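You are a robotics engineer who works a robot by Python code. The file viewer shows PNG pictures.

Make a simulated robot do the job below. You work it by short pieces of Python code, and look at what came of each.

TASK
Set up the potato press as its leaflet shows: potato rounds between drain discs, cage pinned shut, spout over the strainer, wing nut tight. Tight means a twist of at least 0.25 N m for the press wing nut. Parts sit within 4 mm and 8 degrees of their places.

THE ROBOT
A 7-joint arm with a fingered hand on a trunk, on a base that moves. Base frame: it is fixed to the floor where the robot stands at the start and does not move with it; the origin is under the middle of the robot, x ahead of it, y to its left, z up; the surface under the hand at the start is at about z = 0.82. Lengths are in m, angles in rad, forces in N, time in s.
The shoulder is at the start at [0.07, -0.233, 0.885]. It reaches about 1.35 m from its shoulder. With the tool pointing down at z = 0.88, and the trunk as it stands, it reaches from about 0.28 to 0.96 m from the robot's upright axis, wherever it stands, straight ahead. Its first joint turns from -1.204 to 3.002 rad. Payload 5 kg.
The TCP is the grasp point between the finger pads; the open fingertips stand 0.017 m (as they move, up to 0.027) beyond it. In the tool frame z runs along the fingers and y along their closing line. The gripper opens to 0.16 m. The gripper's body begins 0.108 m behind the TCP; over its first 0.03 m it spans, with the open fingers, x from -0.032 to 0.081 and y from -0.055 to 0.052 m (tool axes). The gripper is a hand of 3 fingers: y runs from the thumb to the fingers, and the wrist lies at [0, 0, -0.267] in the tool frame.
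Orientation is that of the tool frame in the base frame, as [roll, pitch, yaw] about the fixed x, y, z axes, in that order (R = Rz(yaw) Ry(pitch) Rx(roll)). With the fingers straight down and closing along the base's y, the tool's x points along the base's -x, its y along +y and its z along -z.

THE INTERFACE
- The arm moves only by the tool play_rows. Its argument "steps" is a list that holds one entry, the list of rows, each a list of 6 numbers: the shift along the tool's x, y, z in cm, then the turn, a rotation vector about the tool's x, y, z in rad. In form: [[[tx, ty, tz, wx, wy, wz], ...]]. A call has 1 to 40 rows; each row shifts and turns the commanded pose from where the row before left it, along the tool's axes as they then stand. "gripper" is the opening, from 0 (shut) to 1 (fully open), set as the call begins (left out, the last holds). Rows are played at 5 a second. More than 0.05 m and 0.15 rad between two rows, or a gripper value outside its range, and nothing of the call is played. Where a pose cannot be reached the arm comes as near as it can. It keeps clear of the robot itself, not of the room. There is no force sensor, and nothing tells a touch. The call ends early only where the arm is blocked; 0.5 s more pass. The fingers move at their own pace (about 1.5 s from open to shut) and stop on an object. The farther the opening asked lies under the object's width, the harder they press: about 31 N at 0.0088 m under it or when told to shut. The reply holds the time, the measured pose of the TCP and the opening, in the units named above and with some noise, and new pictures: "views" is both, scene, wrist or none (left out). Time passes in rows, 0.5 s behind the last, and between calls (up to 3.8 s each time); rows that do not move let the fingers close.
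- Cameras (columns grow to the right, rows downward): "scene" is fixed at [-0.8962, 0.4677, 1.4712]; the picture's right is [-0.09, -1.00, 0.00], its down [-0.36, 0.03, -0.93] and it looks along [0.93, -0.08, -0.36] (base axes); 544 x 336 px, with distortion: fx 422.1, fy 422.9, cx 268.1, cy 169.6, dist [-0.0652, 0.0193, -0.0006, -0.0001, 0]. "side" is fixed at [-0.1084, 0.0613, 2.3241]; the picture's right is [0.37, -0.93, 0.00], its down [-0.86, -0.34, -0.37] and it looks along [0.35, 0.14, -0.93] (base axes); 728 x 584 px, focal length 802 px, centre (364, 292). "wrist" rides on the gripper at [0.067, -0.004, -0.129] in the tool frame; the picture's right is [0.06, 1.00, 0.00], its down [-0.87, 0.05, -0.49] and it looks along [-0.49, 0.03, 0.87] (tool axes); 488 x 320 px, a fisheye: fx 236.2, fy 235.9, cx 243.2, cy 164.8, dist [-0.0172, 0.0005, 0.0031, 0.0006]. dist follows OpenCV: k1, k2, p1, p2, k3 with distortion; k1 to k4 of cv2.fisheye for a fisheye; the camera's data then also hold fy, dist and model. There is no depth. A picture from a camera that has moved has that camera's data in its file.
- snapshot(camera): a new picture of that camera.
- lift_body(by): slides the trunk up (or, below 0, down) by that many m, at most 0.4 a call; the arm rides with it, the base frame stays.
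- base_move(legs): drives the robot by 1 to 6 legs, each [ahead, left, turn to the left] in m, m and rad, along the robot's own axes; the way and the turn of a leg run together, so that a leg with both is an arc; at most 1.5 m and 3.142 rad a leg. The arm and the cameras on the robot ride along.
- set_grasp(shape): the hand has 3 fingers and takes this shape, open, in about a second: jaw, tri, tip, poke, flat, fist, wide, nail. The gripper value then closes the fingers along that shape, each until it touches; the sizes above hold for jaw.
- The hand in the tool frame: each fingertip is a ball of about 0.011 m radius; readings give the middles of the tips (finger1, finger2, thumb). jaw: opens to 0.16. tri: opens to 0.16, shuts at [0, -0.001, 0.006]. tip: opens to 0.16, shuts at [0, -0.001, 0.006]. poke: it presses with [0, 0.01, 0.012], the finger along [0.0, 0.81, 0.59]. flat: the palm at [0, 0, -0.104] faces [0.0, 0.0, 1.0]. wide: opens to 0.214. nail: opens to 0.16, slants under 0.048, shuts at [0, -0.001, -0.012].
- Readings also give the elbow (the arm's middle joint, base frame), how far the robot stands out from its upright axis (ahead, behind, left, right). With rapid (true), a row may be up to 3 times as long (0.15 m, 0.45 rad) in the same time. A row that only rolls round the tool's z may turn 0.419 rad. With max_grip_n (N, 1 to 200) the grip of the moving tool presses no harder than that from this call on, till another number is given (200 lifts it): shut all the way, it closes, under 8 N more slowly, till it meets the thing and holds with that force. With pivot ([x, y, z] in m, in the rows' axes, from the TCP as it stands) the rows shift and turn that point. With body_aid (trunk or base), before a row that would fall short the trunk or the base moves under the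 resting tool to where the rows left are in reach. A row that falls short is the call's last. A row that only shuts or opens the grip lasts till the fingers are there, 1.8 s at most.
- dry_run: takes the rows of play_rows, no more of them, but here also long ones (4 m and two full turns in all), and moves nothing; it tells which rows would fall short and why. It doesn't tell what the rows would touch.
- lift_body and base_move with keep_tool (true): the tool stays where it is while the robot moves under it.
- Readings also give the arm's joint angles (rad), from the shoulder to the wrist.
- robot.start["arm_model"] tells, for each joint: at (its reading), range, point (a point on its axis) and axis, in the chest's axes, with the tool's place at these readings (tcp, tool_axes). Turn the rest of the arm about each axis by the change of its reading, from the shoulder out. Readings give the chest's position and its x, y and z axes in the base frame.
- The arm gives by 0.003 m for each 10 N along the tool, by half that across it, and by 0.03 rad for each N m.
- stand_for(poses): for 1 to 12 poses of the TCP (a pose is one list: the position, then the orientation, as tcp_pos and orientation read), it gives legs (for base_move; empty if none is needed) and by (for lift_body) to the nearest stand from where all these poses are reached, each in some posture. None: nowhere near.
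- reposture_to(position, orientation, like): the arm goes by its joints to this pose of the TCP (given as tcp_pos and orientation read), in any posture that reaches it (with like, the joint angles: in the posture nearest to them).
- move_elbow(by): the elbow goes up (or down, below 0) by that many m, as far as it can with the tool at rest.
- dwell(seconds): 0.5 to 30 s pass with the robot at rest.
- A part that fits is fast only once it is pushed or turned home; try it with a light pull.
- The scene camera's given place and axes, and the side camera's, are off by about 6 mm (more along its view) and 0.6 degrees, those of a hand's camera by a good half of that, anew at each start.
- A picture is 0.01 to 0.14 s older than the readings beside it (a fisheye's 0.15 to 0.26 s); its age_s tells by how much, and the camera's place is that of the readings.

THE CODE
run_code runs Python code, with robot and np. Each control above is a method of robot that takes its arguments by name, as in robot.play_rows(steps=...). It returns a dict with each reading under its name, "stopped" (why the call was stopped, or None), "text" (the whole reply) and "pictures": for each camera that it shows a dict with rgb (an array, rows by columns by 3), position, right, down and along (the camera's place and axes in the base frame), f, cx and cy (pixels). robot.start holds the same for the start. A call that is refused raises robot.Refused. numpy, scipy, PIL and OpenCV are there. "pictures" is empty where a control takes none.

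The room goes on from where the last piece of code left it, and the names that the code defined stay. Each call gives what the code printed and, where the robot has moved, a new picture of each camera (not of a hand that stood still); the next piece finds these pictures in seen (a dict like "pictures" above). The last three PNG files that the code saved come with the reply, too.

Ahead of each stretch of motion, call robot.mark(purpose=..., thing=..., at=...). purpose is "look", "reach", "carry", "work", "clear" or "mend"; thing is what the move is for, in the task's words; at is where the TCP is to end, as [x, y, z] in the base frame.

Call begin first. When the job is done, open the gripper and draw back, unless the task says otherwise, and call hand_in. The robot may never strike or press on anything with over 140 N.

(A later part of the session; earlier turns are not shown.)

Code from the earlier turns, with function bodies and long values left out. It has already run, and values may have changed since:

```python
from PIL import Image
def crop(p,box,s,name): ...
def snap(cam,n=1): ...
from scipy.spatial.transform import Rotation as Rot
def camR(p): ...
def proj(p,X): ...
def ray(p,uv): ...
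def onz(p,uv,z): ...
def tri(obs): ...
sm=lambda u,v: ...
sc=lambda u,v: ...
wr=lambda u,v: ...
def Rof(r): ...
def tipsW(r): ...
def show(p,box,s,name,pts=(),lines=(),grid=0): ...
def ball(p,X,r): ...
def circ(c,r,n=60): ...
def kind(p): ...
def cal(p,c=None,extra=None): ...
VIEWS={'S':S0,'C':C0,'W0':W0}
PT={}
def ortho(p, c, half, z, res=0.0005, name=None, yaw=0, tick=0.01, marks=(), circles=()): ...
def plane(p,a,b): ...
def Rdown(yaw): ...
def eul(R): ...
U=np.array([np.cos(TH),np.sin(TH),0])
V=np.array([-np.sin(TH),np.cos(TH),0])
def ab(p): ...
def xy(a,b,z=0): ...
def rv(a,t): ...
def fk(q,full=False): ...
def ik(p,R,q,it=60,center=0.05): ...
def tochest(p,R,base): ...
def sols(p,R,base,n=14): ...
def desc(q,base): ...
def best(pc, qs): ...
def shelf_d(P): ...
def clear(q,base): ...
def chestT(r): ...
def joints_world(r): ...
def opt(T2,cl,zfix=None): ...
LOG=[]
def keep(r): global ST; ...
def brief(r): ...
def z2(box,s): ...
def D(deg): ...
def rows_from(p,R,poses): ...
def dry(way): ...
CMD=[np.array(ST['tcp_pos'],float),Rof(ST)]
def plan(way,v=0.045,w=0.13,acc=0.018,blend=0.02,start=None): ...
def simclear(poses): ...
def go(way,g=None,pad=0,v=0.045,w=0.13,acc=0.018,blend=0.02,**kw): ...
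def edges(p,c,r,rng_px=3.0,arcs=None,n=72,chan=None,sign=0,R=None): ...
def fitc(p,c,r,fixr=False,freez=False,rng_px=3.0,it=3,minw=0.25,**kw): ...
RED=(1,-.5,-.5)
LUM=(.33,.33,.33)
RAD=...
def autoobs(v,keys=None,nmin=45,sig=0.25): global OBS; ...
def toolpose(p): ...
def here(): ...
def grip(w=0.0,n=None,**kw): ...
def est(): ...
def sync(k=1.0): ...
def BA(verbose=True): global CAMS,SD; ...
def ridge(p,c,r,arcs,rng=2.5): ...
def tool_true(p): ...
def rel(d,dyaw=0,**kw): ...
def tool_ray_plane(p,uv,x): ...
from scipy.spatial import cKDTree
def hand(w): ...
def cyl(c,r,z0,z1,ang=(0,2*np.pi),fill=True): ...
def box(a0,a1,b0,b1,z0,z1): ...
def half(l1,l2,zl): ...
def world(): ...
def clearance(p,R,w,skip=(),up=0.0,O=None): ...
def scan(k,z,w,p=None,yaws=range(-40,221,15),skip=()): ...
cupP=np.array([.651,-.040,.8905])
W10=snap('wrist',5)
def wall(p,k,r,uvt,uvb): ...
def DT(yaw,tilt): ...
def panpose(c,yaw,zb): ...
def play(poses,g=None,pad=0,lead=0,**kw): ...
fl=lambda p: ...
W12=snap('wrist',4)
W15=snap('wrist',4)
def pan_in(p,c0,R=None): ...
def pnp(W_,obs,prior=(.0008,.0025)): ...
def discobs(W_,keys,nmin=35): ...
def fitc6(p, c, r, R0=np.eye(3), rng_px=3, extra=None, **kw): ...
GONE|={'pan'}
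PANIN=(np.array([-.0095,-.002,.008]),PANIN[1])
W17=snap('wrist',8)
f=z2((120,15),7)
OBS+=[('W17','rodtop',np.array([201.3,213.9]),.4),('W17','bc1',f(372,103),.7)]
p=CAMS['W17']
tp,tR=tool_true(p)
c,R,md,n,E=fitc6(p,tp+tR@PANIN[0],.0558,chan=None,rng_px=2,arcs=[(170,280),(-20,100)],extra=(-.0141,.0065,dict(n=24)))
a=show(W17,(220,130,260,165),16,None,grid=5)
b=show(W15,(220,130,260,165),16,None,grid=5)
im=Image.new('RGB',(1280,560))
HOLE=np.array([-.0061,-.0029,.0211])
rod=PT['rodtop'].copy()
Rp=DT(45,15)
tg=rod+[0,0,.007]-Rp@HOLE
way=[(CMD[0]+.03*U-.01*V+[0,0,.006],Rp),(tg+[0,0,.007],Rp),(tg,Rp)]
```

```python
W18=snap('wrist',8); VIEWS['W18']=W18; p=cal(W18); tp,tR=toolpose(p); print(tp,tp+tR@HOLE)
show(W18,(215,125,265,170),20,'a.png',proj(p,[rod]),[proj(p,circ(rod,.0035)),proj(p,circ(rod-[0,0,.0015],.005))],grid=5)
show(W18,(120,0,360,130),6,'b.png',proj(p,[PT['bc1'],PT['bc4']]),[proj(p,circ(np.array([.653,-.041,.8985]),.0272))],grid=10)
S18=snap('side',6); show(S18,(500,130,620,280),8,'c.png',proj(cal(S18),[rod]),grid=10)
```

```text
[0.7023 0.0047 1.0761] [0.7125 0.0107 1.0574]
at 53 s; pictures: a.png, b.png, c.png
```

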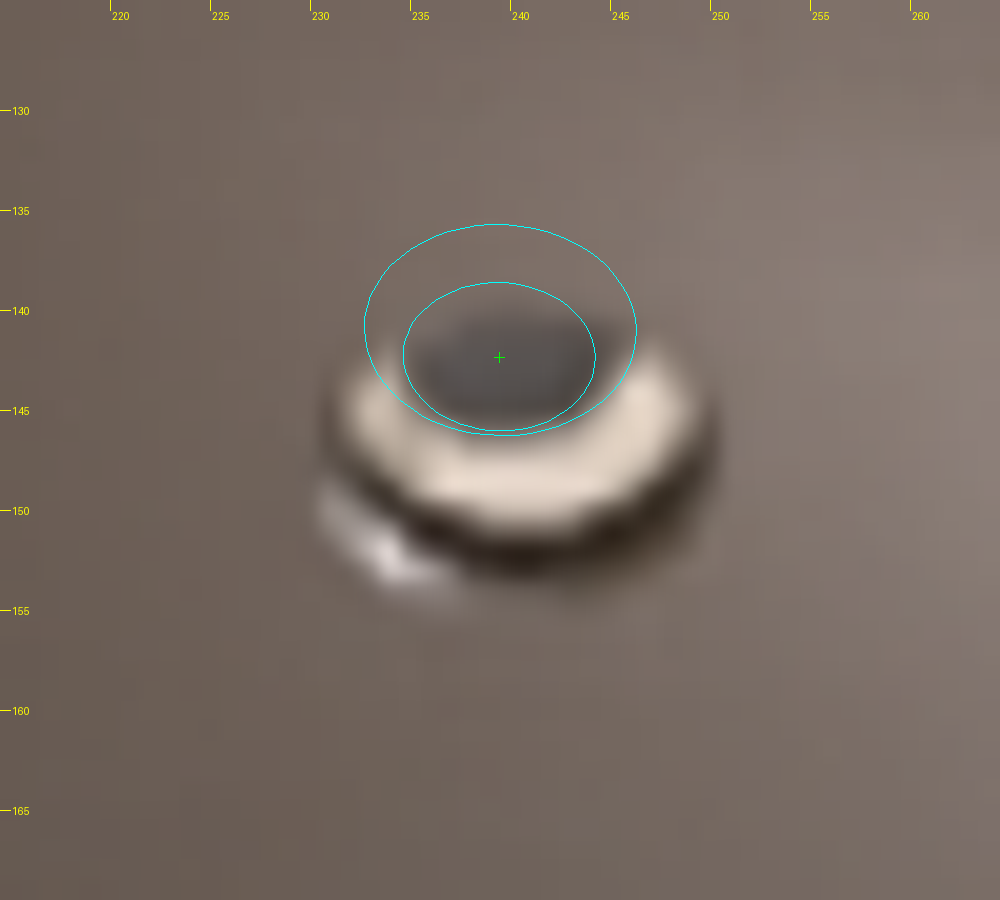

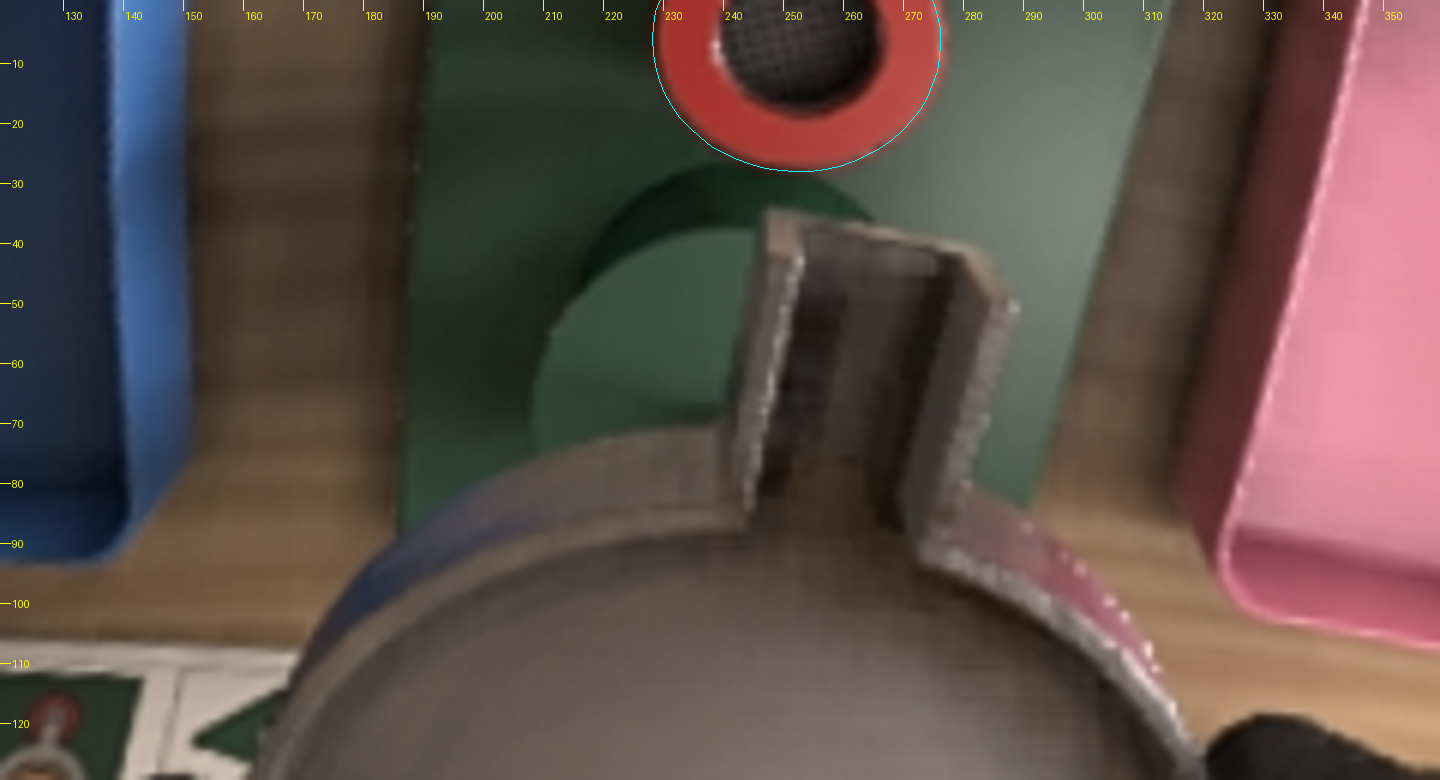

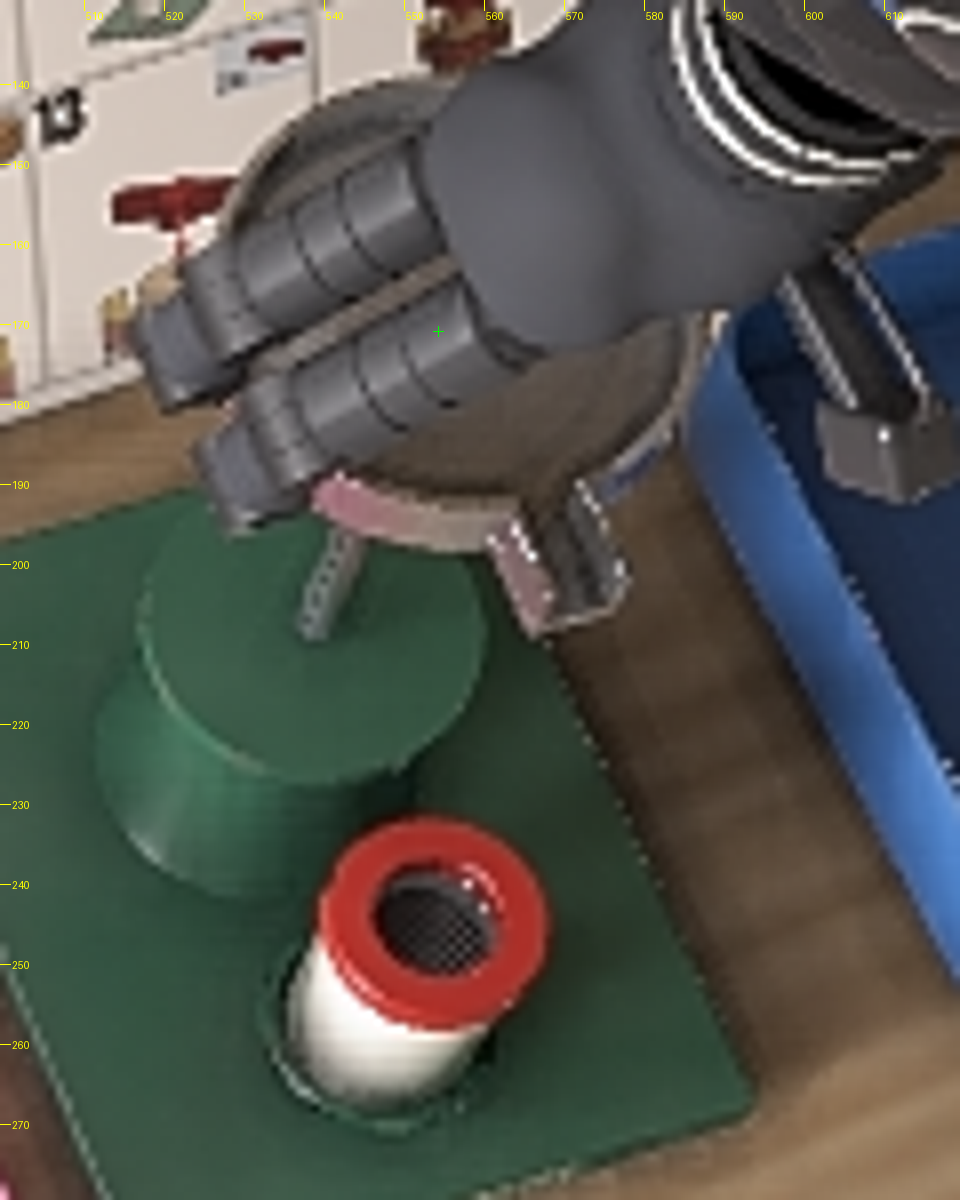

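```python
d=np.array([.0015,.0008,0])
r=go([(CMD[0]+d+[0,0,-.002],CMD[1]),(CMD[0]+d+[0,0,-.022],CMD[1])],v=.006,acc=.003,blend=.001,pad=2)
W19=snap('wrist',4); p=cal(W19); tp,tR=toolpose(p); print(tp,tp+tR@HOLE,r['fingertips'])
show(W19,(200,110,280,190),12,'a.png',proj(p,[rod]),[proj(p,circ(rod,.0035))],grid=5)
```

```text
t 54.4 tcp [0.7054, 0.0063, 1.0541] ab [ 0.5264 -0.4696] yaw 45.07 lean [0.1868 0.185 ] w 0.0973 stopped None q [2.628, 1.147, -2.347, 2.07, -1.372, 0.269, 0.675] shelf 0.112
   rows 7 err mm (a,b,z) [0.2 0.  1.1] rot mrad [-1.3 -4.3  0.8]
[0.7062 0.0063 1.0541] [0.7164 0.0124 1.0353] [[0.015, 0.0569, 0.0059], [-0.0152, 0.0589, 0.0062], [-0.0001, -0.0651, 0.0051]]
at 54 s; pictures: scene, wrist, side, a.png
```

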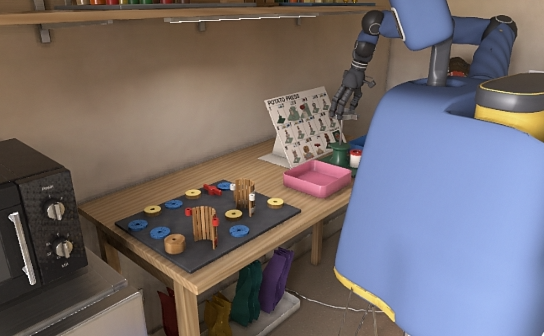

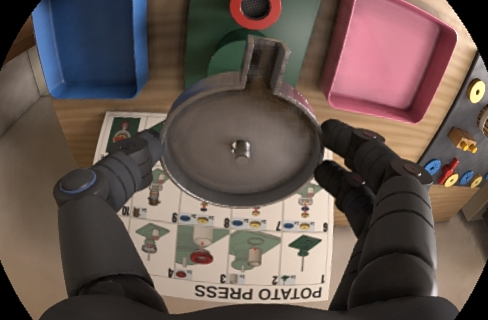

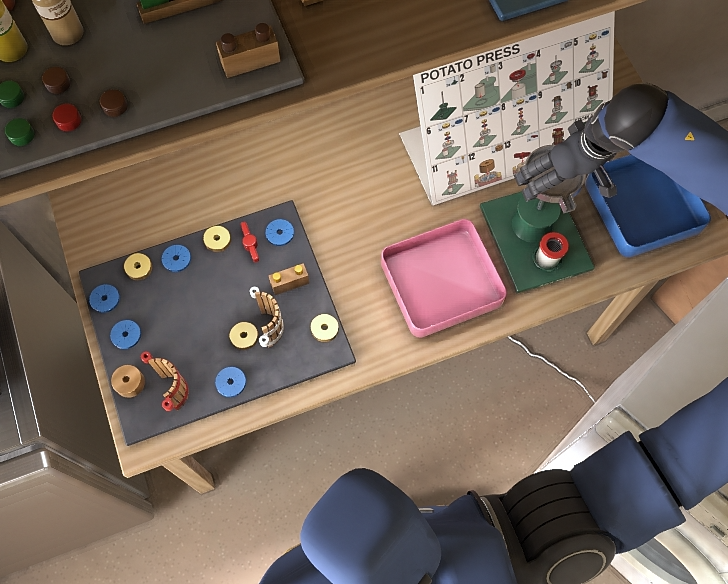

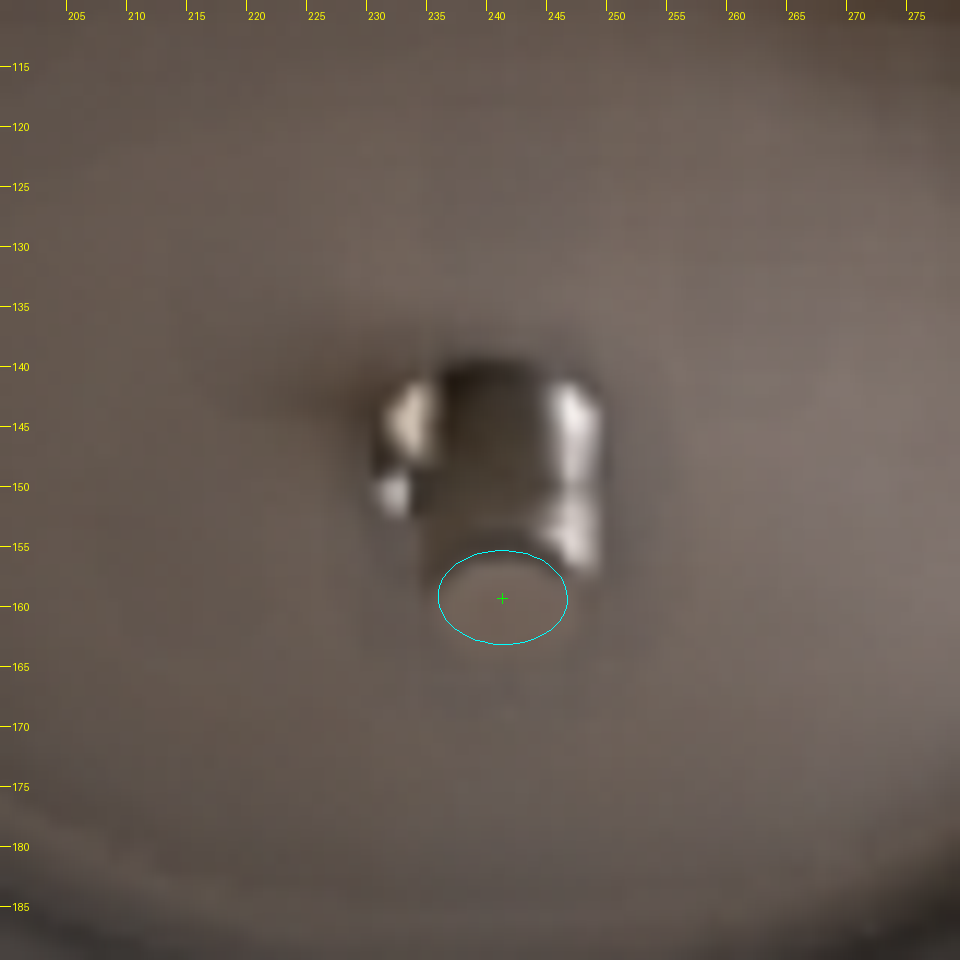

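```python
d=.0007*V-.0007*U
r=go([(CMD[0]+d+[0,0,-.116],CMD[1])],v=.02,acc=.006,pad=2)
W20=snap('wrist',5); p=cal(W20); tp,tR=toolpose(p); print(tp,tp+tR@HOLE,r['fingertips'])
show(W20,(140,0,350,320),4.5,'a.png',[],[proj(p,circ(np.array([.653,-.041,.8985]),.0272))],grid=10)
C20=snap('scene',6); show(C20,(310,90,380,180),12,'b.png',grid=10)
```

```text
t 56.7 tcp [0.7048, -0.0006, 0.9429] ab [ 0.5213 -0.4743] yaw 45.07 lean [0.1841 0.1822] w 0.0838 stopped None q [2.44, 1.218, -2.337, 2.121, -1.285, 0.098, 0.681] shelf 0.156
   rows 11 err mm (a,b,z) [-4.2 -5.4  5.9] rot mrad [-1.5 -0.3  0.8]
[ 0.7054 -0.0006  0.9428] [0.7155 0.0053 0.924 ] [[0.0156, 0.0584, 0.0061], [-0.0144, 0.0366, 0.0047], [0.0002, -0.0574, 0.0048]]
at 57 s; pictures: scene, wrist, side, a.png, b.png
```

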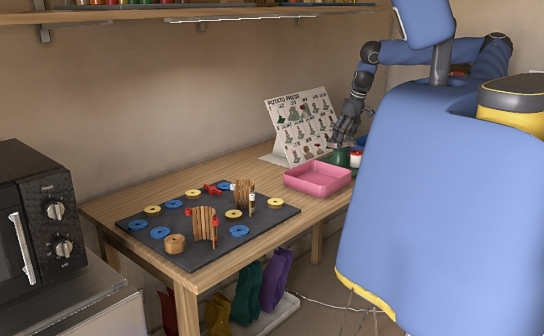

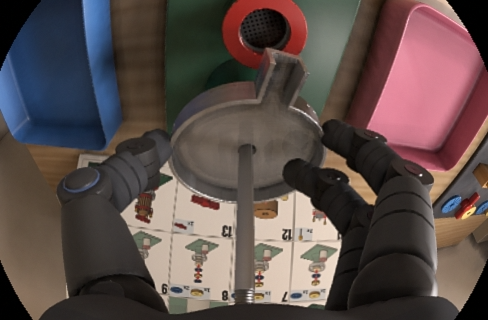

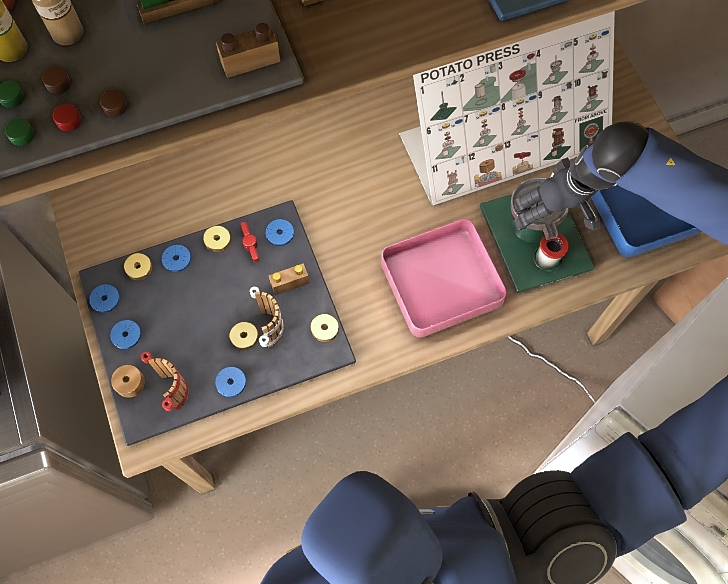

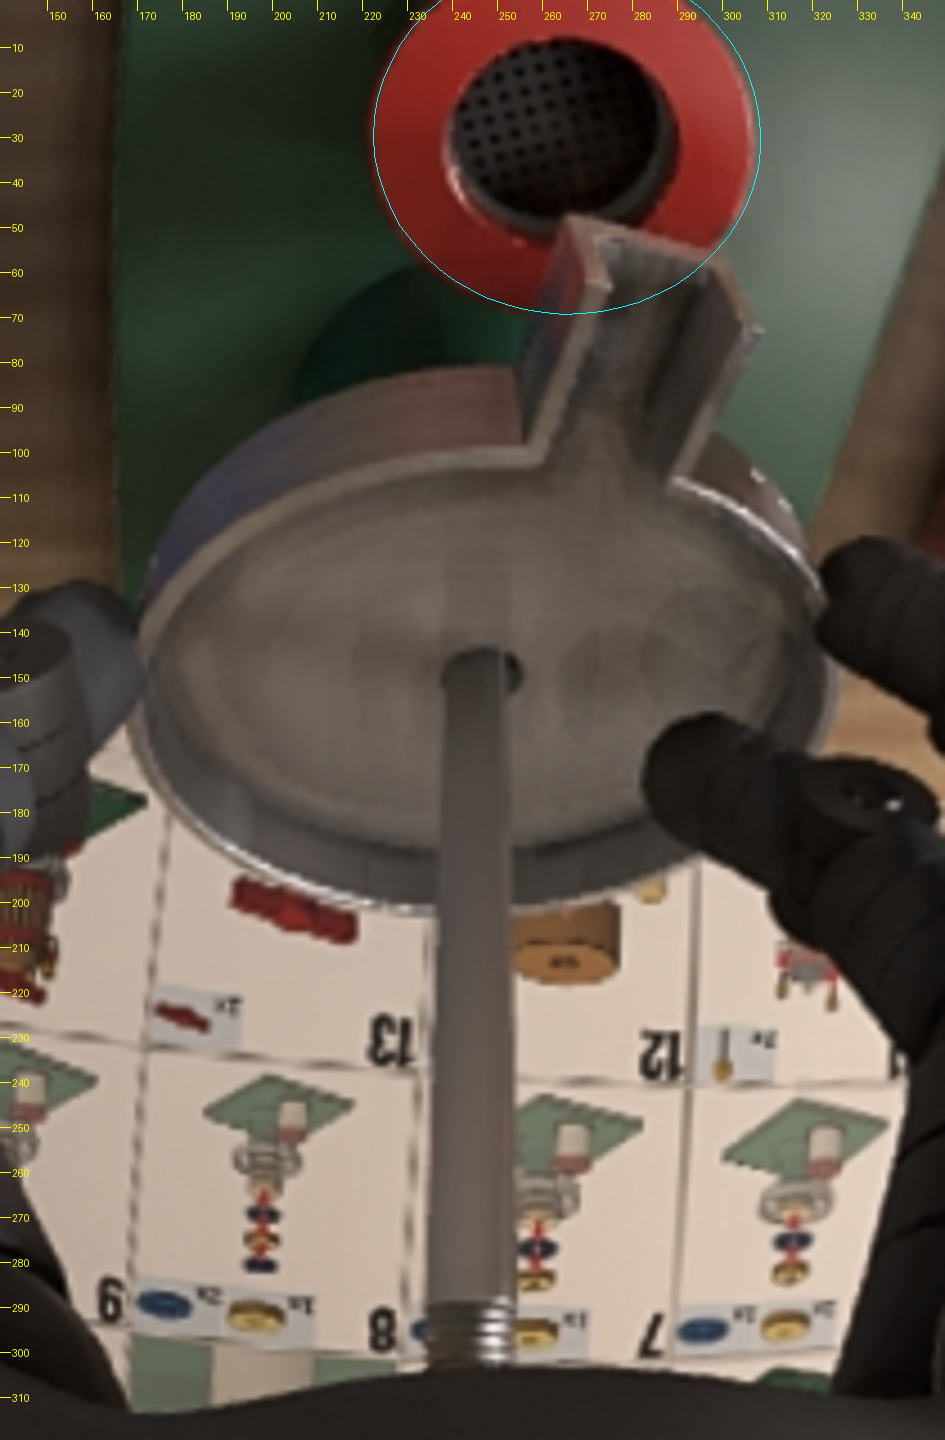

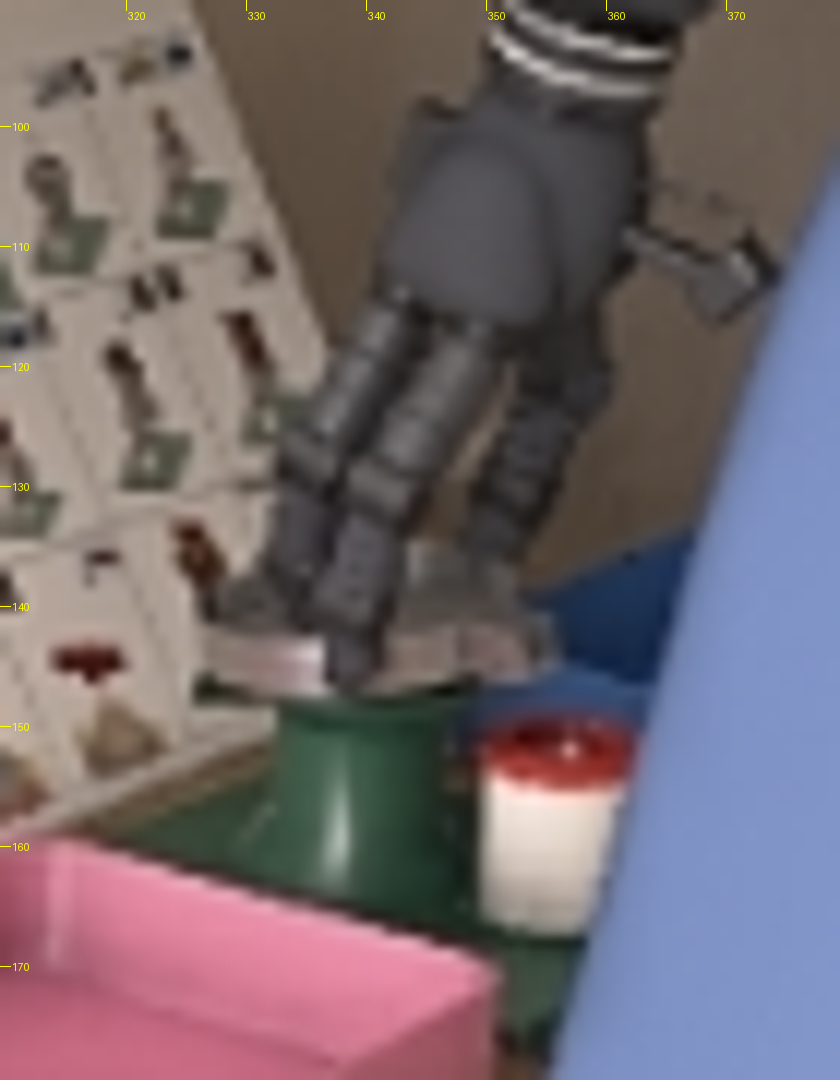

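```python
W21=snap('wrist',6); p=cal(W21); tp,tR=toolpose(p); print(tp,CMD[0],1000*Rot.from_matrix(tR@CMD[1].T).as_rotvec())
print('rod top in tool',tR.T@(rod-tp))
show(W21,(140,0,350,320),4.5,'a.png',proj(p,[rod,PT['rodbot']]),[proj(p,circ(np.array([.653,-.041,.8985]),.0272)),proj(p,circ(PT['rodbot']+[0,0,.018],.0558)),proj(p,[rod,(rod+PT['rodbot'])/2,PT['rodbot']])],grid=10)
S21=snap('side',6); show(S21,(490,130,620,280),8,'c.png',proj(cal(S21),[rod]),grid=10)
print(LOG[-1]); print(LOG[-2])
```

```text
[ 0.7054 -0.0006  0.9428] [0.7043 0.0062 0.937 ] [-1.3683 -1.2753 -1.2771]
rod top in tool [-0.0415  0.0023 -0.0991]
{'stopped': None, 'clock': 56.7, 'tcp_pos': [0.7048, -0.0006, 0.9429], 'orientation': [-3.14, 0.262, -2.355], 'width': 0.0838, 'shape': 'jaw', 'fingertips': [[0.0156, 0.0584, 0.0061], [-0.0144, 0.0366, 0.0047], [0.0002, -0.0574, 0.0048]], 'joint angles': [2.44, 1.218, -2.337, 2.121, -1.285, 0.098, 0.681], 'elbow': [0.5193, -0.4709, 1.3177], "joints allow a turn about the tool's z of": [2.269, -3.665], 'trunk travel left (down, up)': [-0.555, 0.385], 'robot x, y, heading': [-0.1086, 0.0001, 0.626], 'stands out': [0.684, 0.28, 0.28, 0.855], 'chest position': [-0.1044, -0.0036, 1.1638], 'chest axes': [[0.8096, 0.5869, -0.0007], [-0.5869, 0.8096, 0.0058], [0.004, -0.0043, 1.0]]}
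{'stopped': None, 'clock': 54.4, 'tcp_pos': [0.7054, 0.0063, 1.0541], 'orientation': [-3.14, 0.266, -2.355], 'width': 0.0973, 'shape': 'jaw', 'fingertips': [[0.015, 0.0569, 0.0059], [-0.0152, 0.0589, 0.0062], [-0.0001, -0.0651, 0.0051]], 'joint angles': [2.628, 1.147, -2.347, 2.07, -1.372, 0.269, 0.675], 'elbow': [0.4985, -0.4663, 1.3732], "joints allow a turn about the tool's z of": [2.269, -3.665], 'trunk travel left (down, up)': [-0.555, 0.385], 'robot x, y, heading': [-0.1085, 0.0002, 0.627], 'stands out': [0.69, 0.28, 0.28, 0.839], 'chest position': [-0.1019, -0.0029, 1.1638], 'chest axes': [[0.8094, 0.5873, -0.0029], [-0.5873, 0.8094, 0.0056], [0.0056, -0.0028, 1.0]]}
at 57 s; pictures: a.png, c.png
```

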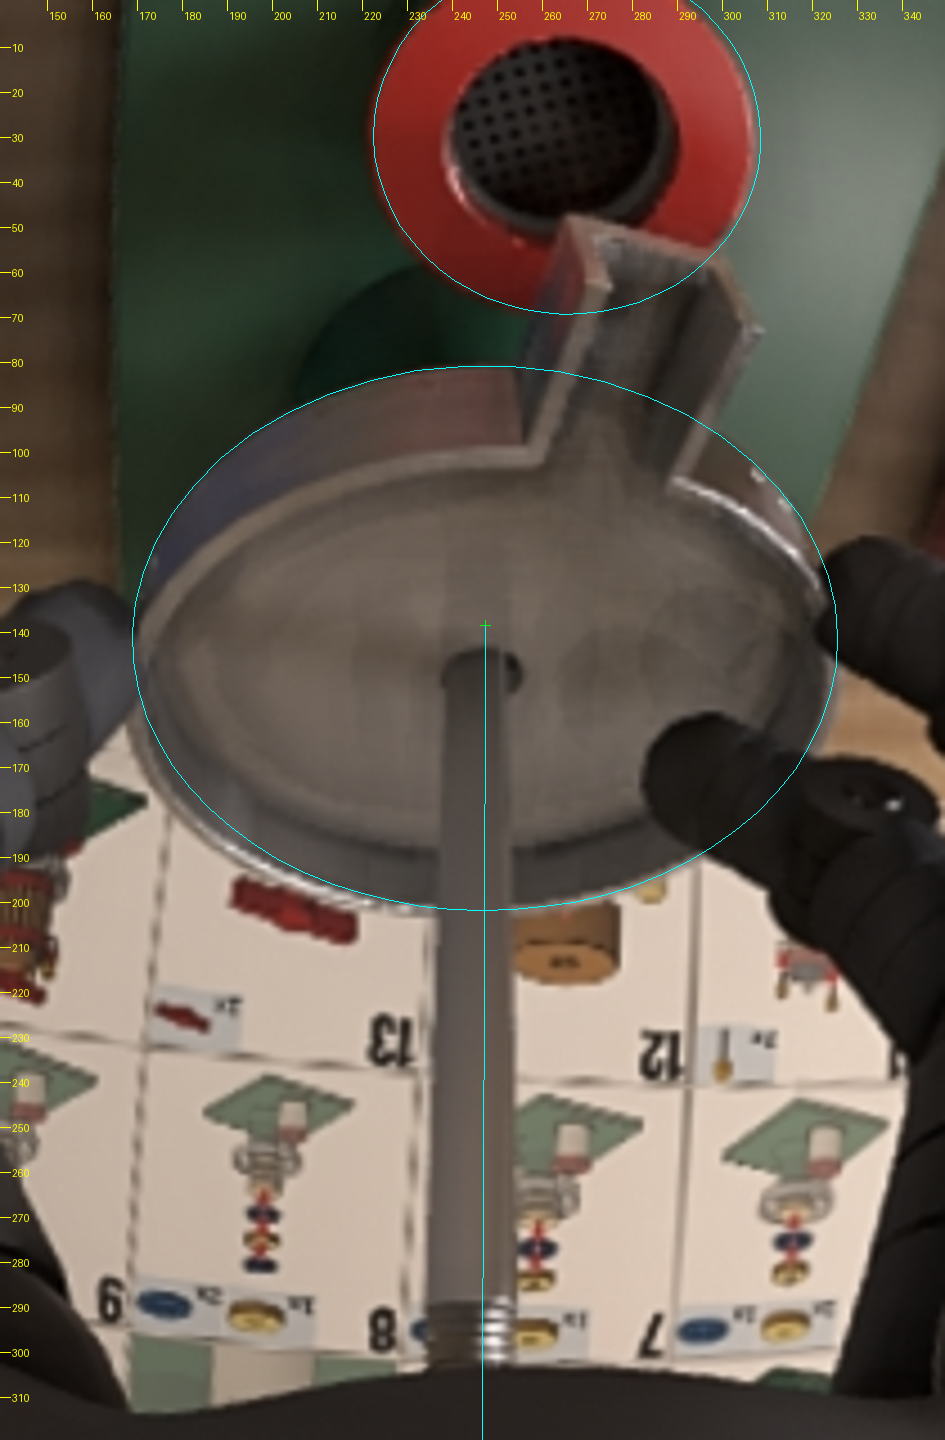

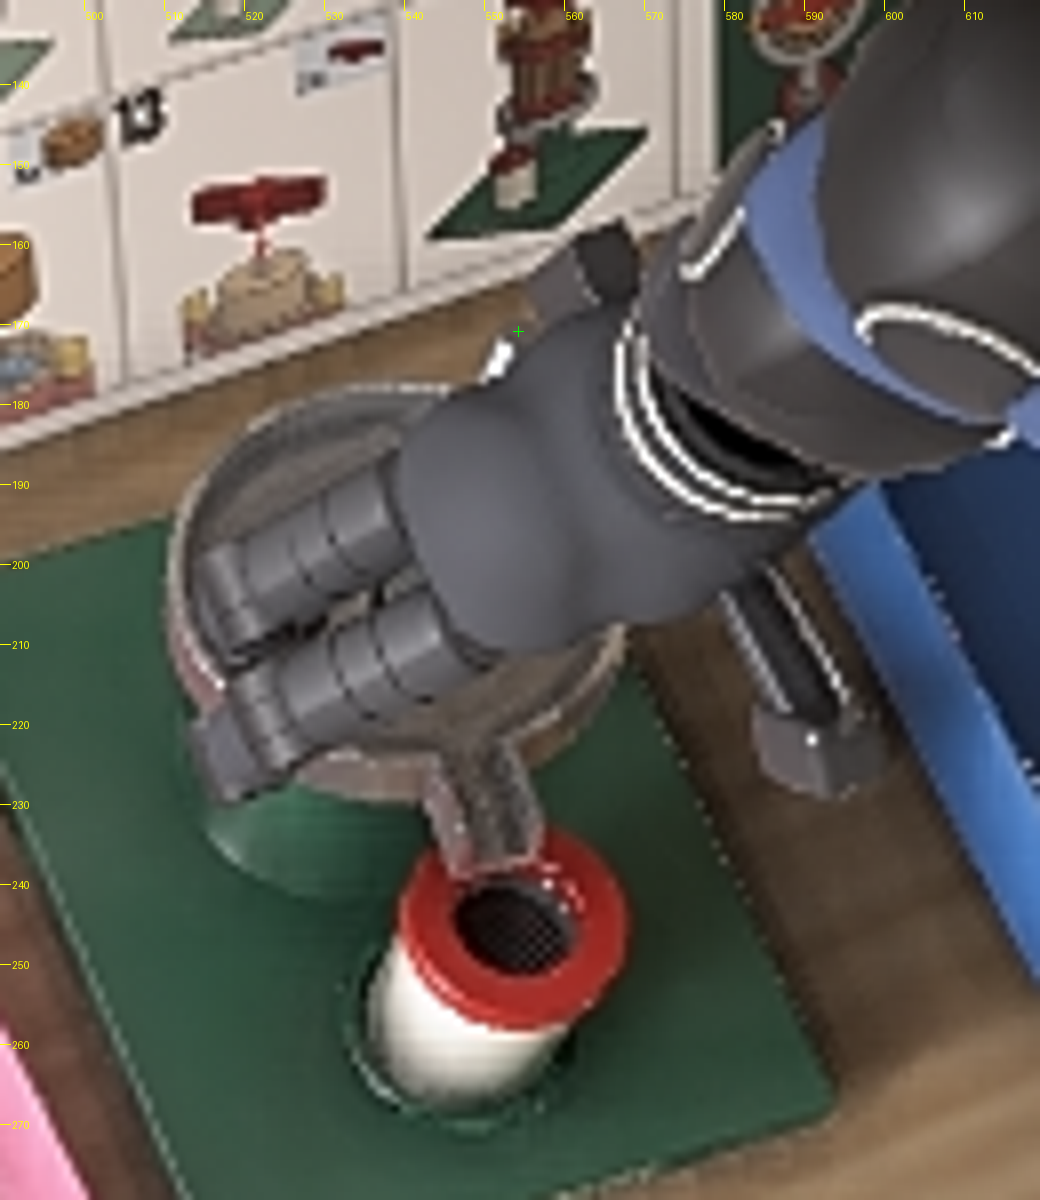

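```python
for L in LOG[-4:]:
    c,Rc=chestT(L); pf,Rf=fk(np.array(L['joint angles'])); X=c+Rc@pf; print(X,np.array(L['tcp_pos'])-X,pf)
robot.mark(purpose='mend',thing='drip pan with the spout',at=fl(CMD[0]))
r=play([],g=.122,pad=3); print(r['fingertips'])
W22=snap('wrist',5); p=cal(W22); tp,tR=toolpose(p); print(tp)
show(W22,(140,0,350,320),4.5,'a.png',proj(p,[rod,PT['rodbot']]),[proj(p,circ(np.array([.653,-.041,.8985]),.0272)),proj(p,circ(PT['rodbot']+[0,0,.018],.0558))],grid=10)
```

```text
[ 0.6068 -0.0391  1.0798] [ 0.0022  0.0003 -0.0032] [ 0.5538 -0.447  -0.0794]
[0.701  0.0044 1.0776] [ 0.0022 -0.0007 -0.0028] [ 0.6542 -0.4662 -0.0816]
[0.7043 0.0044 1.0568] [ 0.0011  0.0019 -0.0027] [ 0.6571 -0.4681 -0.1025]
[0.7012 0.     0.9434] [ 0.0036 -0.0006 -0.0005] [ 0.6546 -0.4712 -0.2172]
t 60.4 tcp [0.7067, 0.0035, 0.9384] ab [ 0.5255 -0.4726] yaw 45.07 lean [0.1841 0.1822] w 0.1229 stopped None q [2.435, 1.215, -2.337, 2.119, -1.276, 0.091, 0.686] shelf 0.157
   rows 3 err mm (a,b,z) [-0.  -3.6  1.4] rot mrad [-1.5 -0.3  0.8]
[[0.0142, 0.0719, 0.0063], [-0.0154, 0.0723, 0.0055], [-0.0005, -0.073, 0.0051]]
[0.707  0.0025 0.9379]
at 60 s; pictures: scene, wrist, side, a.png
```

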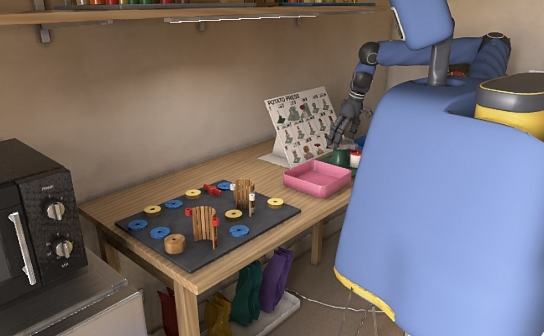

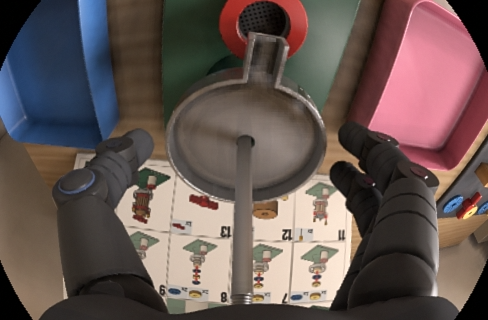

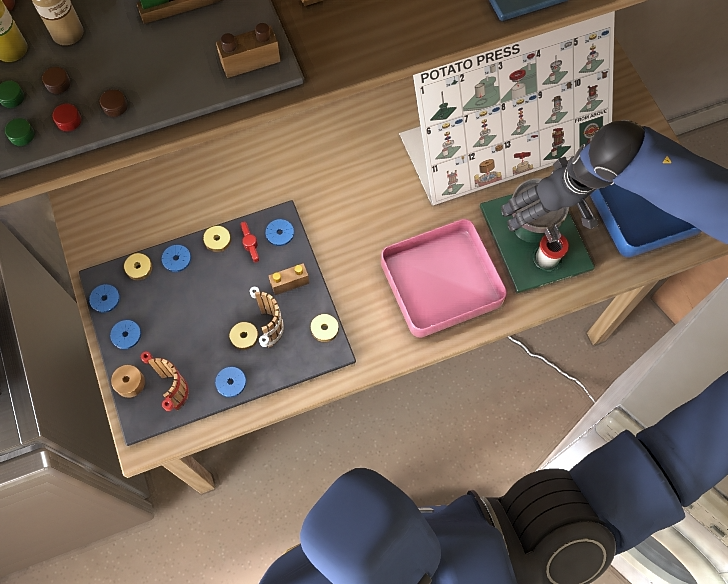

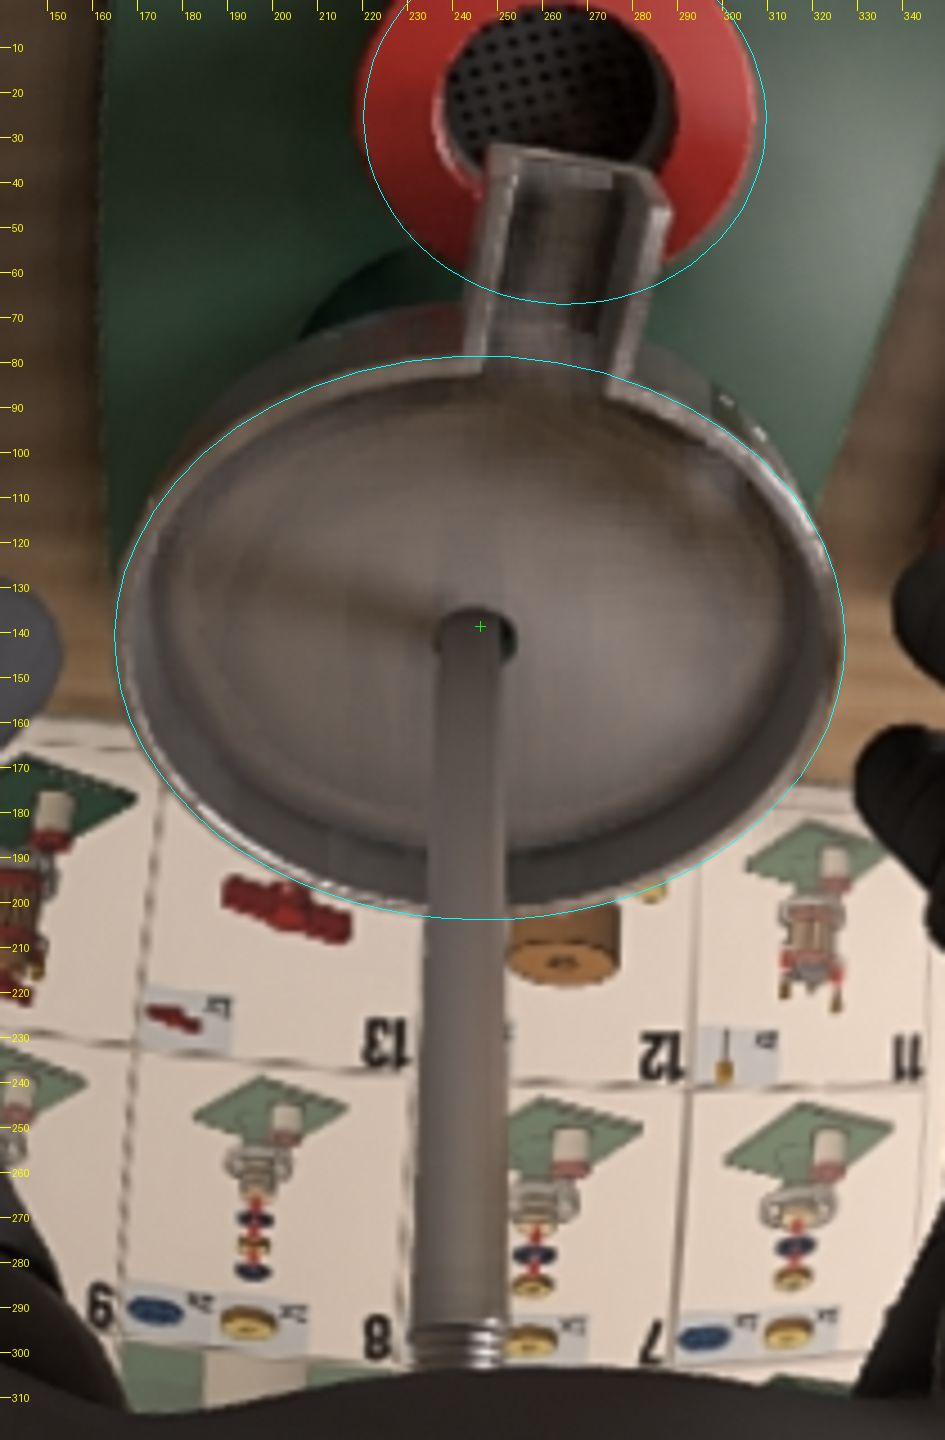

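```python
W22=snap('wrist',8); VIEWS['W22']=W22; p=cal(W22)
c,R,md,n,E=fitc6(p,PT['rodbot']+[0,0,.018],.0558,rng_px=3,extra=(-.0141,.0065,dict(n=24,chan=LUM,sign=1,arcs=[(110,330)]))); print('pan',c,R[:2,2],md,n)
cs,rr,md,n,E2=fitc(p,np.array([.653,-.041,.8985]),.0272,fixr=True,chan=RED,rng_px=4); print('str',cs,md,n)
show(W22,(215,10,315,110),10,'a.png',E2,grid=10)
S22=snap('side',6); show(S22,(500,170,600,280),10,'b.png',grid=10)
f=z2((140,0),4.5)
e=onz(p,[f(500,178),f(662,205),f(487,365),f(615,392)],c[2]); m=(e[0]+e[1])/2-c; m2=e[0]+e[1]-e[2]-e[3]; m3=cs-c; print('spout dir',np.degrees(np.arctan2(m[1],m[0])),np.degrees(np.arctan2(m2[1],m2[0])),'to strainer',np.degrees(np.arctan2(m3[1],m3[0])))
```

```text
pan [0.714  0.0106 0.9266] [-0.0022  0.0068] 0.20028974230667884 52
str [ 0.6526 -0.0434  0.8985] 0.4078778489842746 24
spout dir -139.80010541098252 -137.32700965477474 to strainer -138.71522654203673
at 60 s; pictures: a.png, b.png
```

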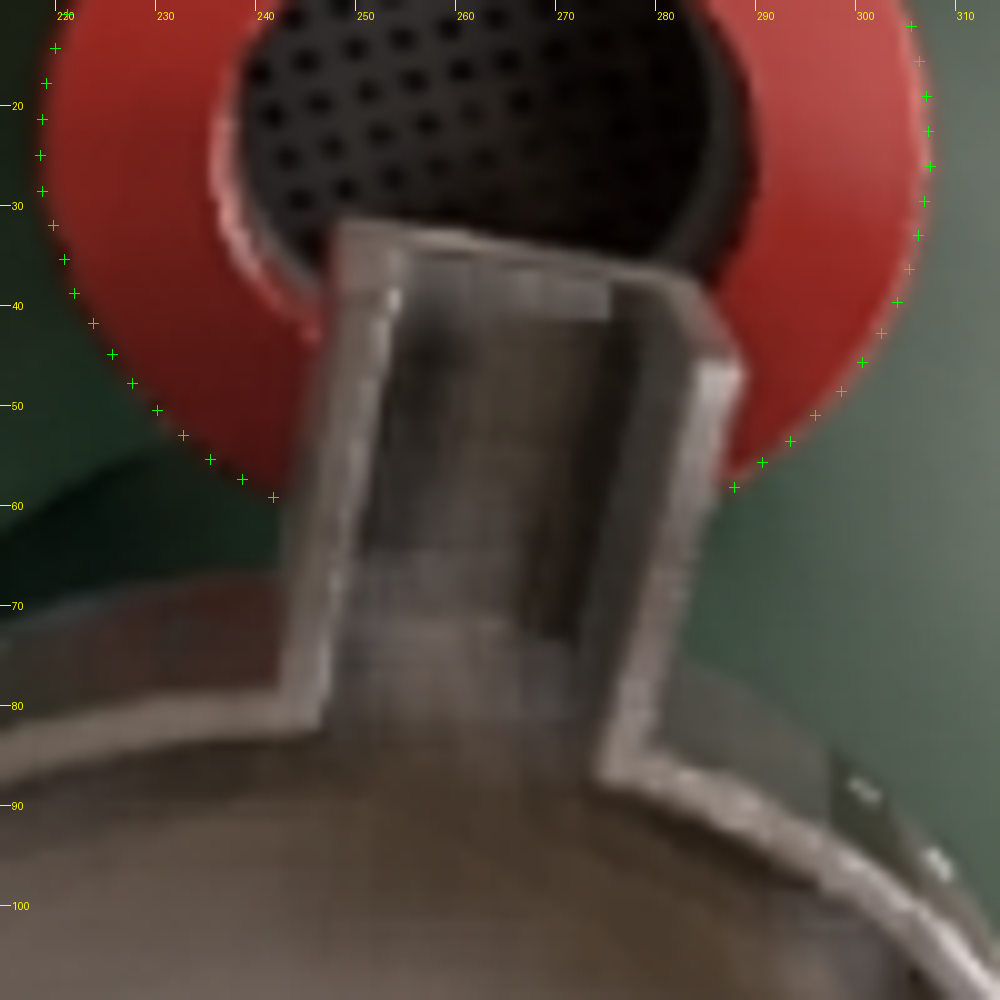

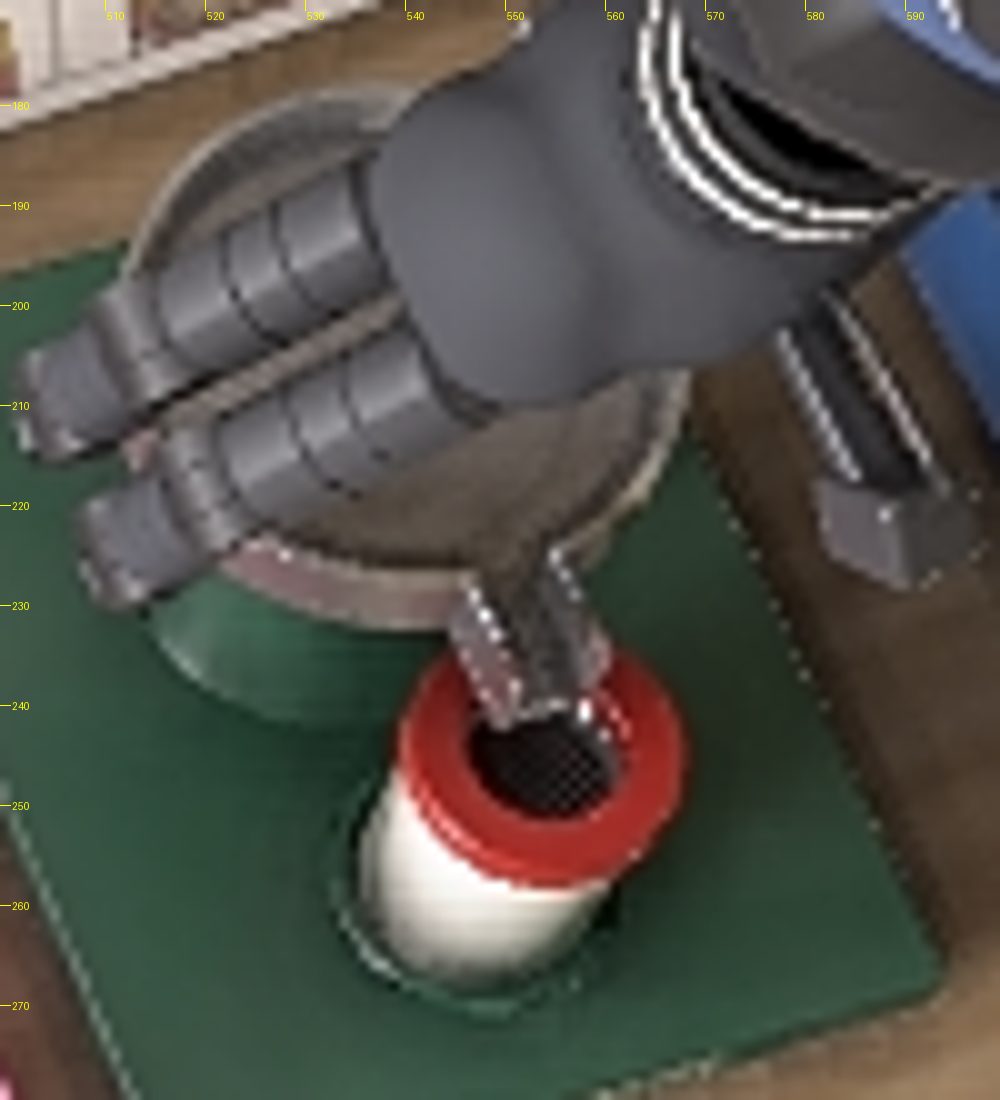

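```python
def pressobj(top=0.9125):
    O={'rod':cyl(PT['rodbot'],.005,.91,1.049),'panP':np.r_[cyl(PT['rodbot'],.056,.9085,.9265,fill=False),cyl(PT['rodbot'],.053,.9085,.9125),box(.455,.485,-.48,-.455,.909,.9265)],'strP':cyl([.653,-.041],.027,.84,.8985)}
    if top>.913: O['stack']=cyl(PT['rodbot'],.029,.9125,top)
    A,B=np.meshgrid(np.linspace(0,1,50),np.linspace(0,1,70)); A=A.ravel()[:,None];B=B.ravel()[:,None]
    TL=np.array([0.7902,0.3158,1.083]);TR=np.array([1.0781,0.0036,1.078]);BL=np.array([0.6839,0.2168,0.825])
    O['leaf']=BL+A*(TL-BL)+B*(TR-TL); O['leafbase']=box(.65,.80,-.33,-.25,.824,.83)
    O['pink']=box(.375,.585,-.37,-.155,.86,.867)
    return O
OBJ=world(); OBJ.update(pressobj())
def clearance(p,R,w,skip=(),up=0.0,O=None):
    H=hand(w); X=np.array(p)+H[:,:3]@R.T; O=OBJ if O is None else O
    if up: X=np.concatenate([X+[0,0,z] for z in np.arange(0,up,.005)]); H=np.tile(H,(len(X)//len(H),1))
    d={k:(tree(k,P).query(X)[0]-H[:,3]).min() for k,P in O.items() if k not in skip and k not in GONE}
    k=min(d,key=d.get); return round(float(d[k]),4),k
_T={}
def tree(k,P):
    if k not in _T or _T[k][0] is not P: _T[k]=(P,cKDTree(P))
    return _T[k][1]
def pathclear(pl,w,skip=()):
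    full=[(CMD[0],CMD[1])]+list(pl); out=[]
    for (a,Ra),(b,Rb) in zip(full[:-1],full[1:]):
        out.append(min(clearance(a+(b-a)*t,Ra if t<.5 else Rb,w,skip) for t in (.33,.66,1)))
    return out
sync(0.7)
b=PT['b1']
way=[(CMD[0]-.025*U+[0,0,.03],DT(45,14)),(xy(.45,-.465,.98),DT(45,11)),(xy(.47,-.27,.975),DT(70,3)),(xy(.66,-.02,.95),D(120)),(np.r_[b[:2],.90],D(130))]
pl=plan(way,blend=.012); print(len(pl),simclear(pl)[0].min(),pathclear(pl,.122))
```

```text
17 0.01970491181004118 [(0.0098, 'panP'), (0.0227, 'panP'), (0.041, 'panP'), (0.0366, 'panP'), (0.0361, 'panP'), (0.0384, 'panP'), (0.055, 'panP'), (0.0846, 'panP'), (0.0839, 'pink'), (0.082, 'pink'), (0.0839, 'pink'), (0.0897, 'pin2'), (0.0633, 'pin2'), (0.0463, 'pin2'), (0.0289, 'pin2'), (0.0197, 'pin2'), (0.0196, 'pin2')]
at 60 s; pictures: none, as the robot has not moved
```

```python
way=[(CMD[0]-.025*U+[0,0,.03],DT(45,14)),(xy(.45,-.465,.98),DT(45,11)),(xy(.47,-.27,.965),DT(70,3)),(xy(.66,-.04,.925),D(120)),(np.r_[b[:2],.90],D(130))]
pl=plan(way,blend=.012); print(len(pl),simclear(pl)[0].min(),min(pathclear(pl,.122)[2:]))
robot.mark(purpose='reach',thing='first drain disc',at=[float(b[0]),float(b[1]),0.847])
r=play(pl,pad=2)
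```

```text
17 0.02182275714426849 (0.0129, 'pin2')
t 64.2 tcp [0.5043, 0.4883, 0.9009] ab [0.7016 0.0224] yaw 129.98 lean [ 0.0031 -0.0013] w 0.1224 stopped None q [2.108, 0.178, -2.175, 1.67, -1.031, 0.473, -0.182] shelf 0.02
   rows 19 err mm (a,b,z) [0.4 0.3 0.9] rot mrad [-3.1 -1.5 -0.3]
at 64 s; pictures: scene, wrist, side
```

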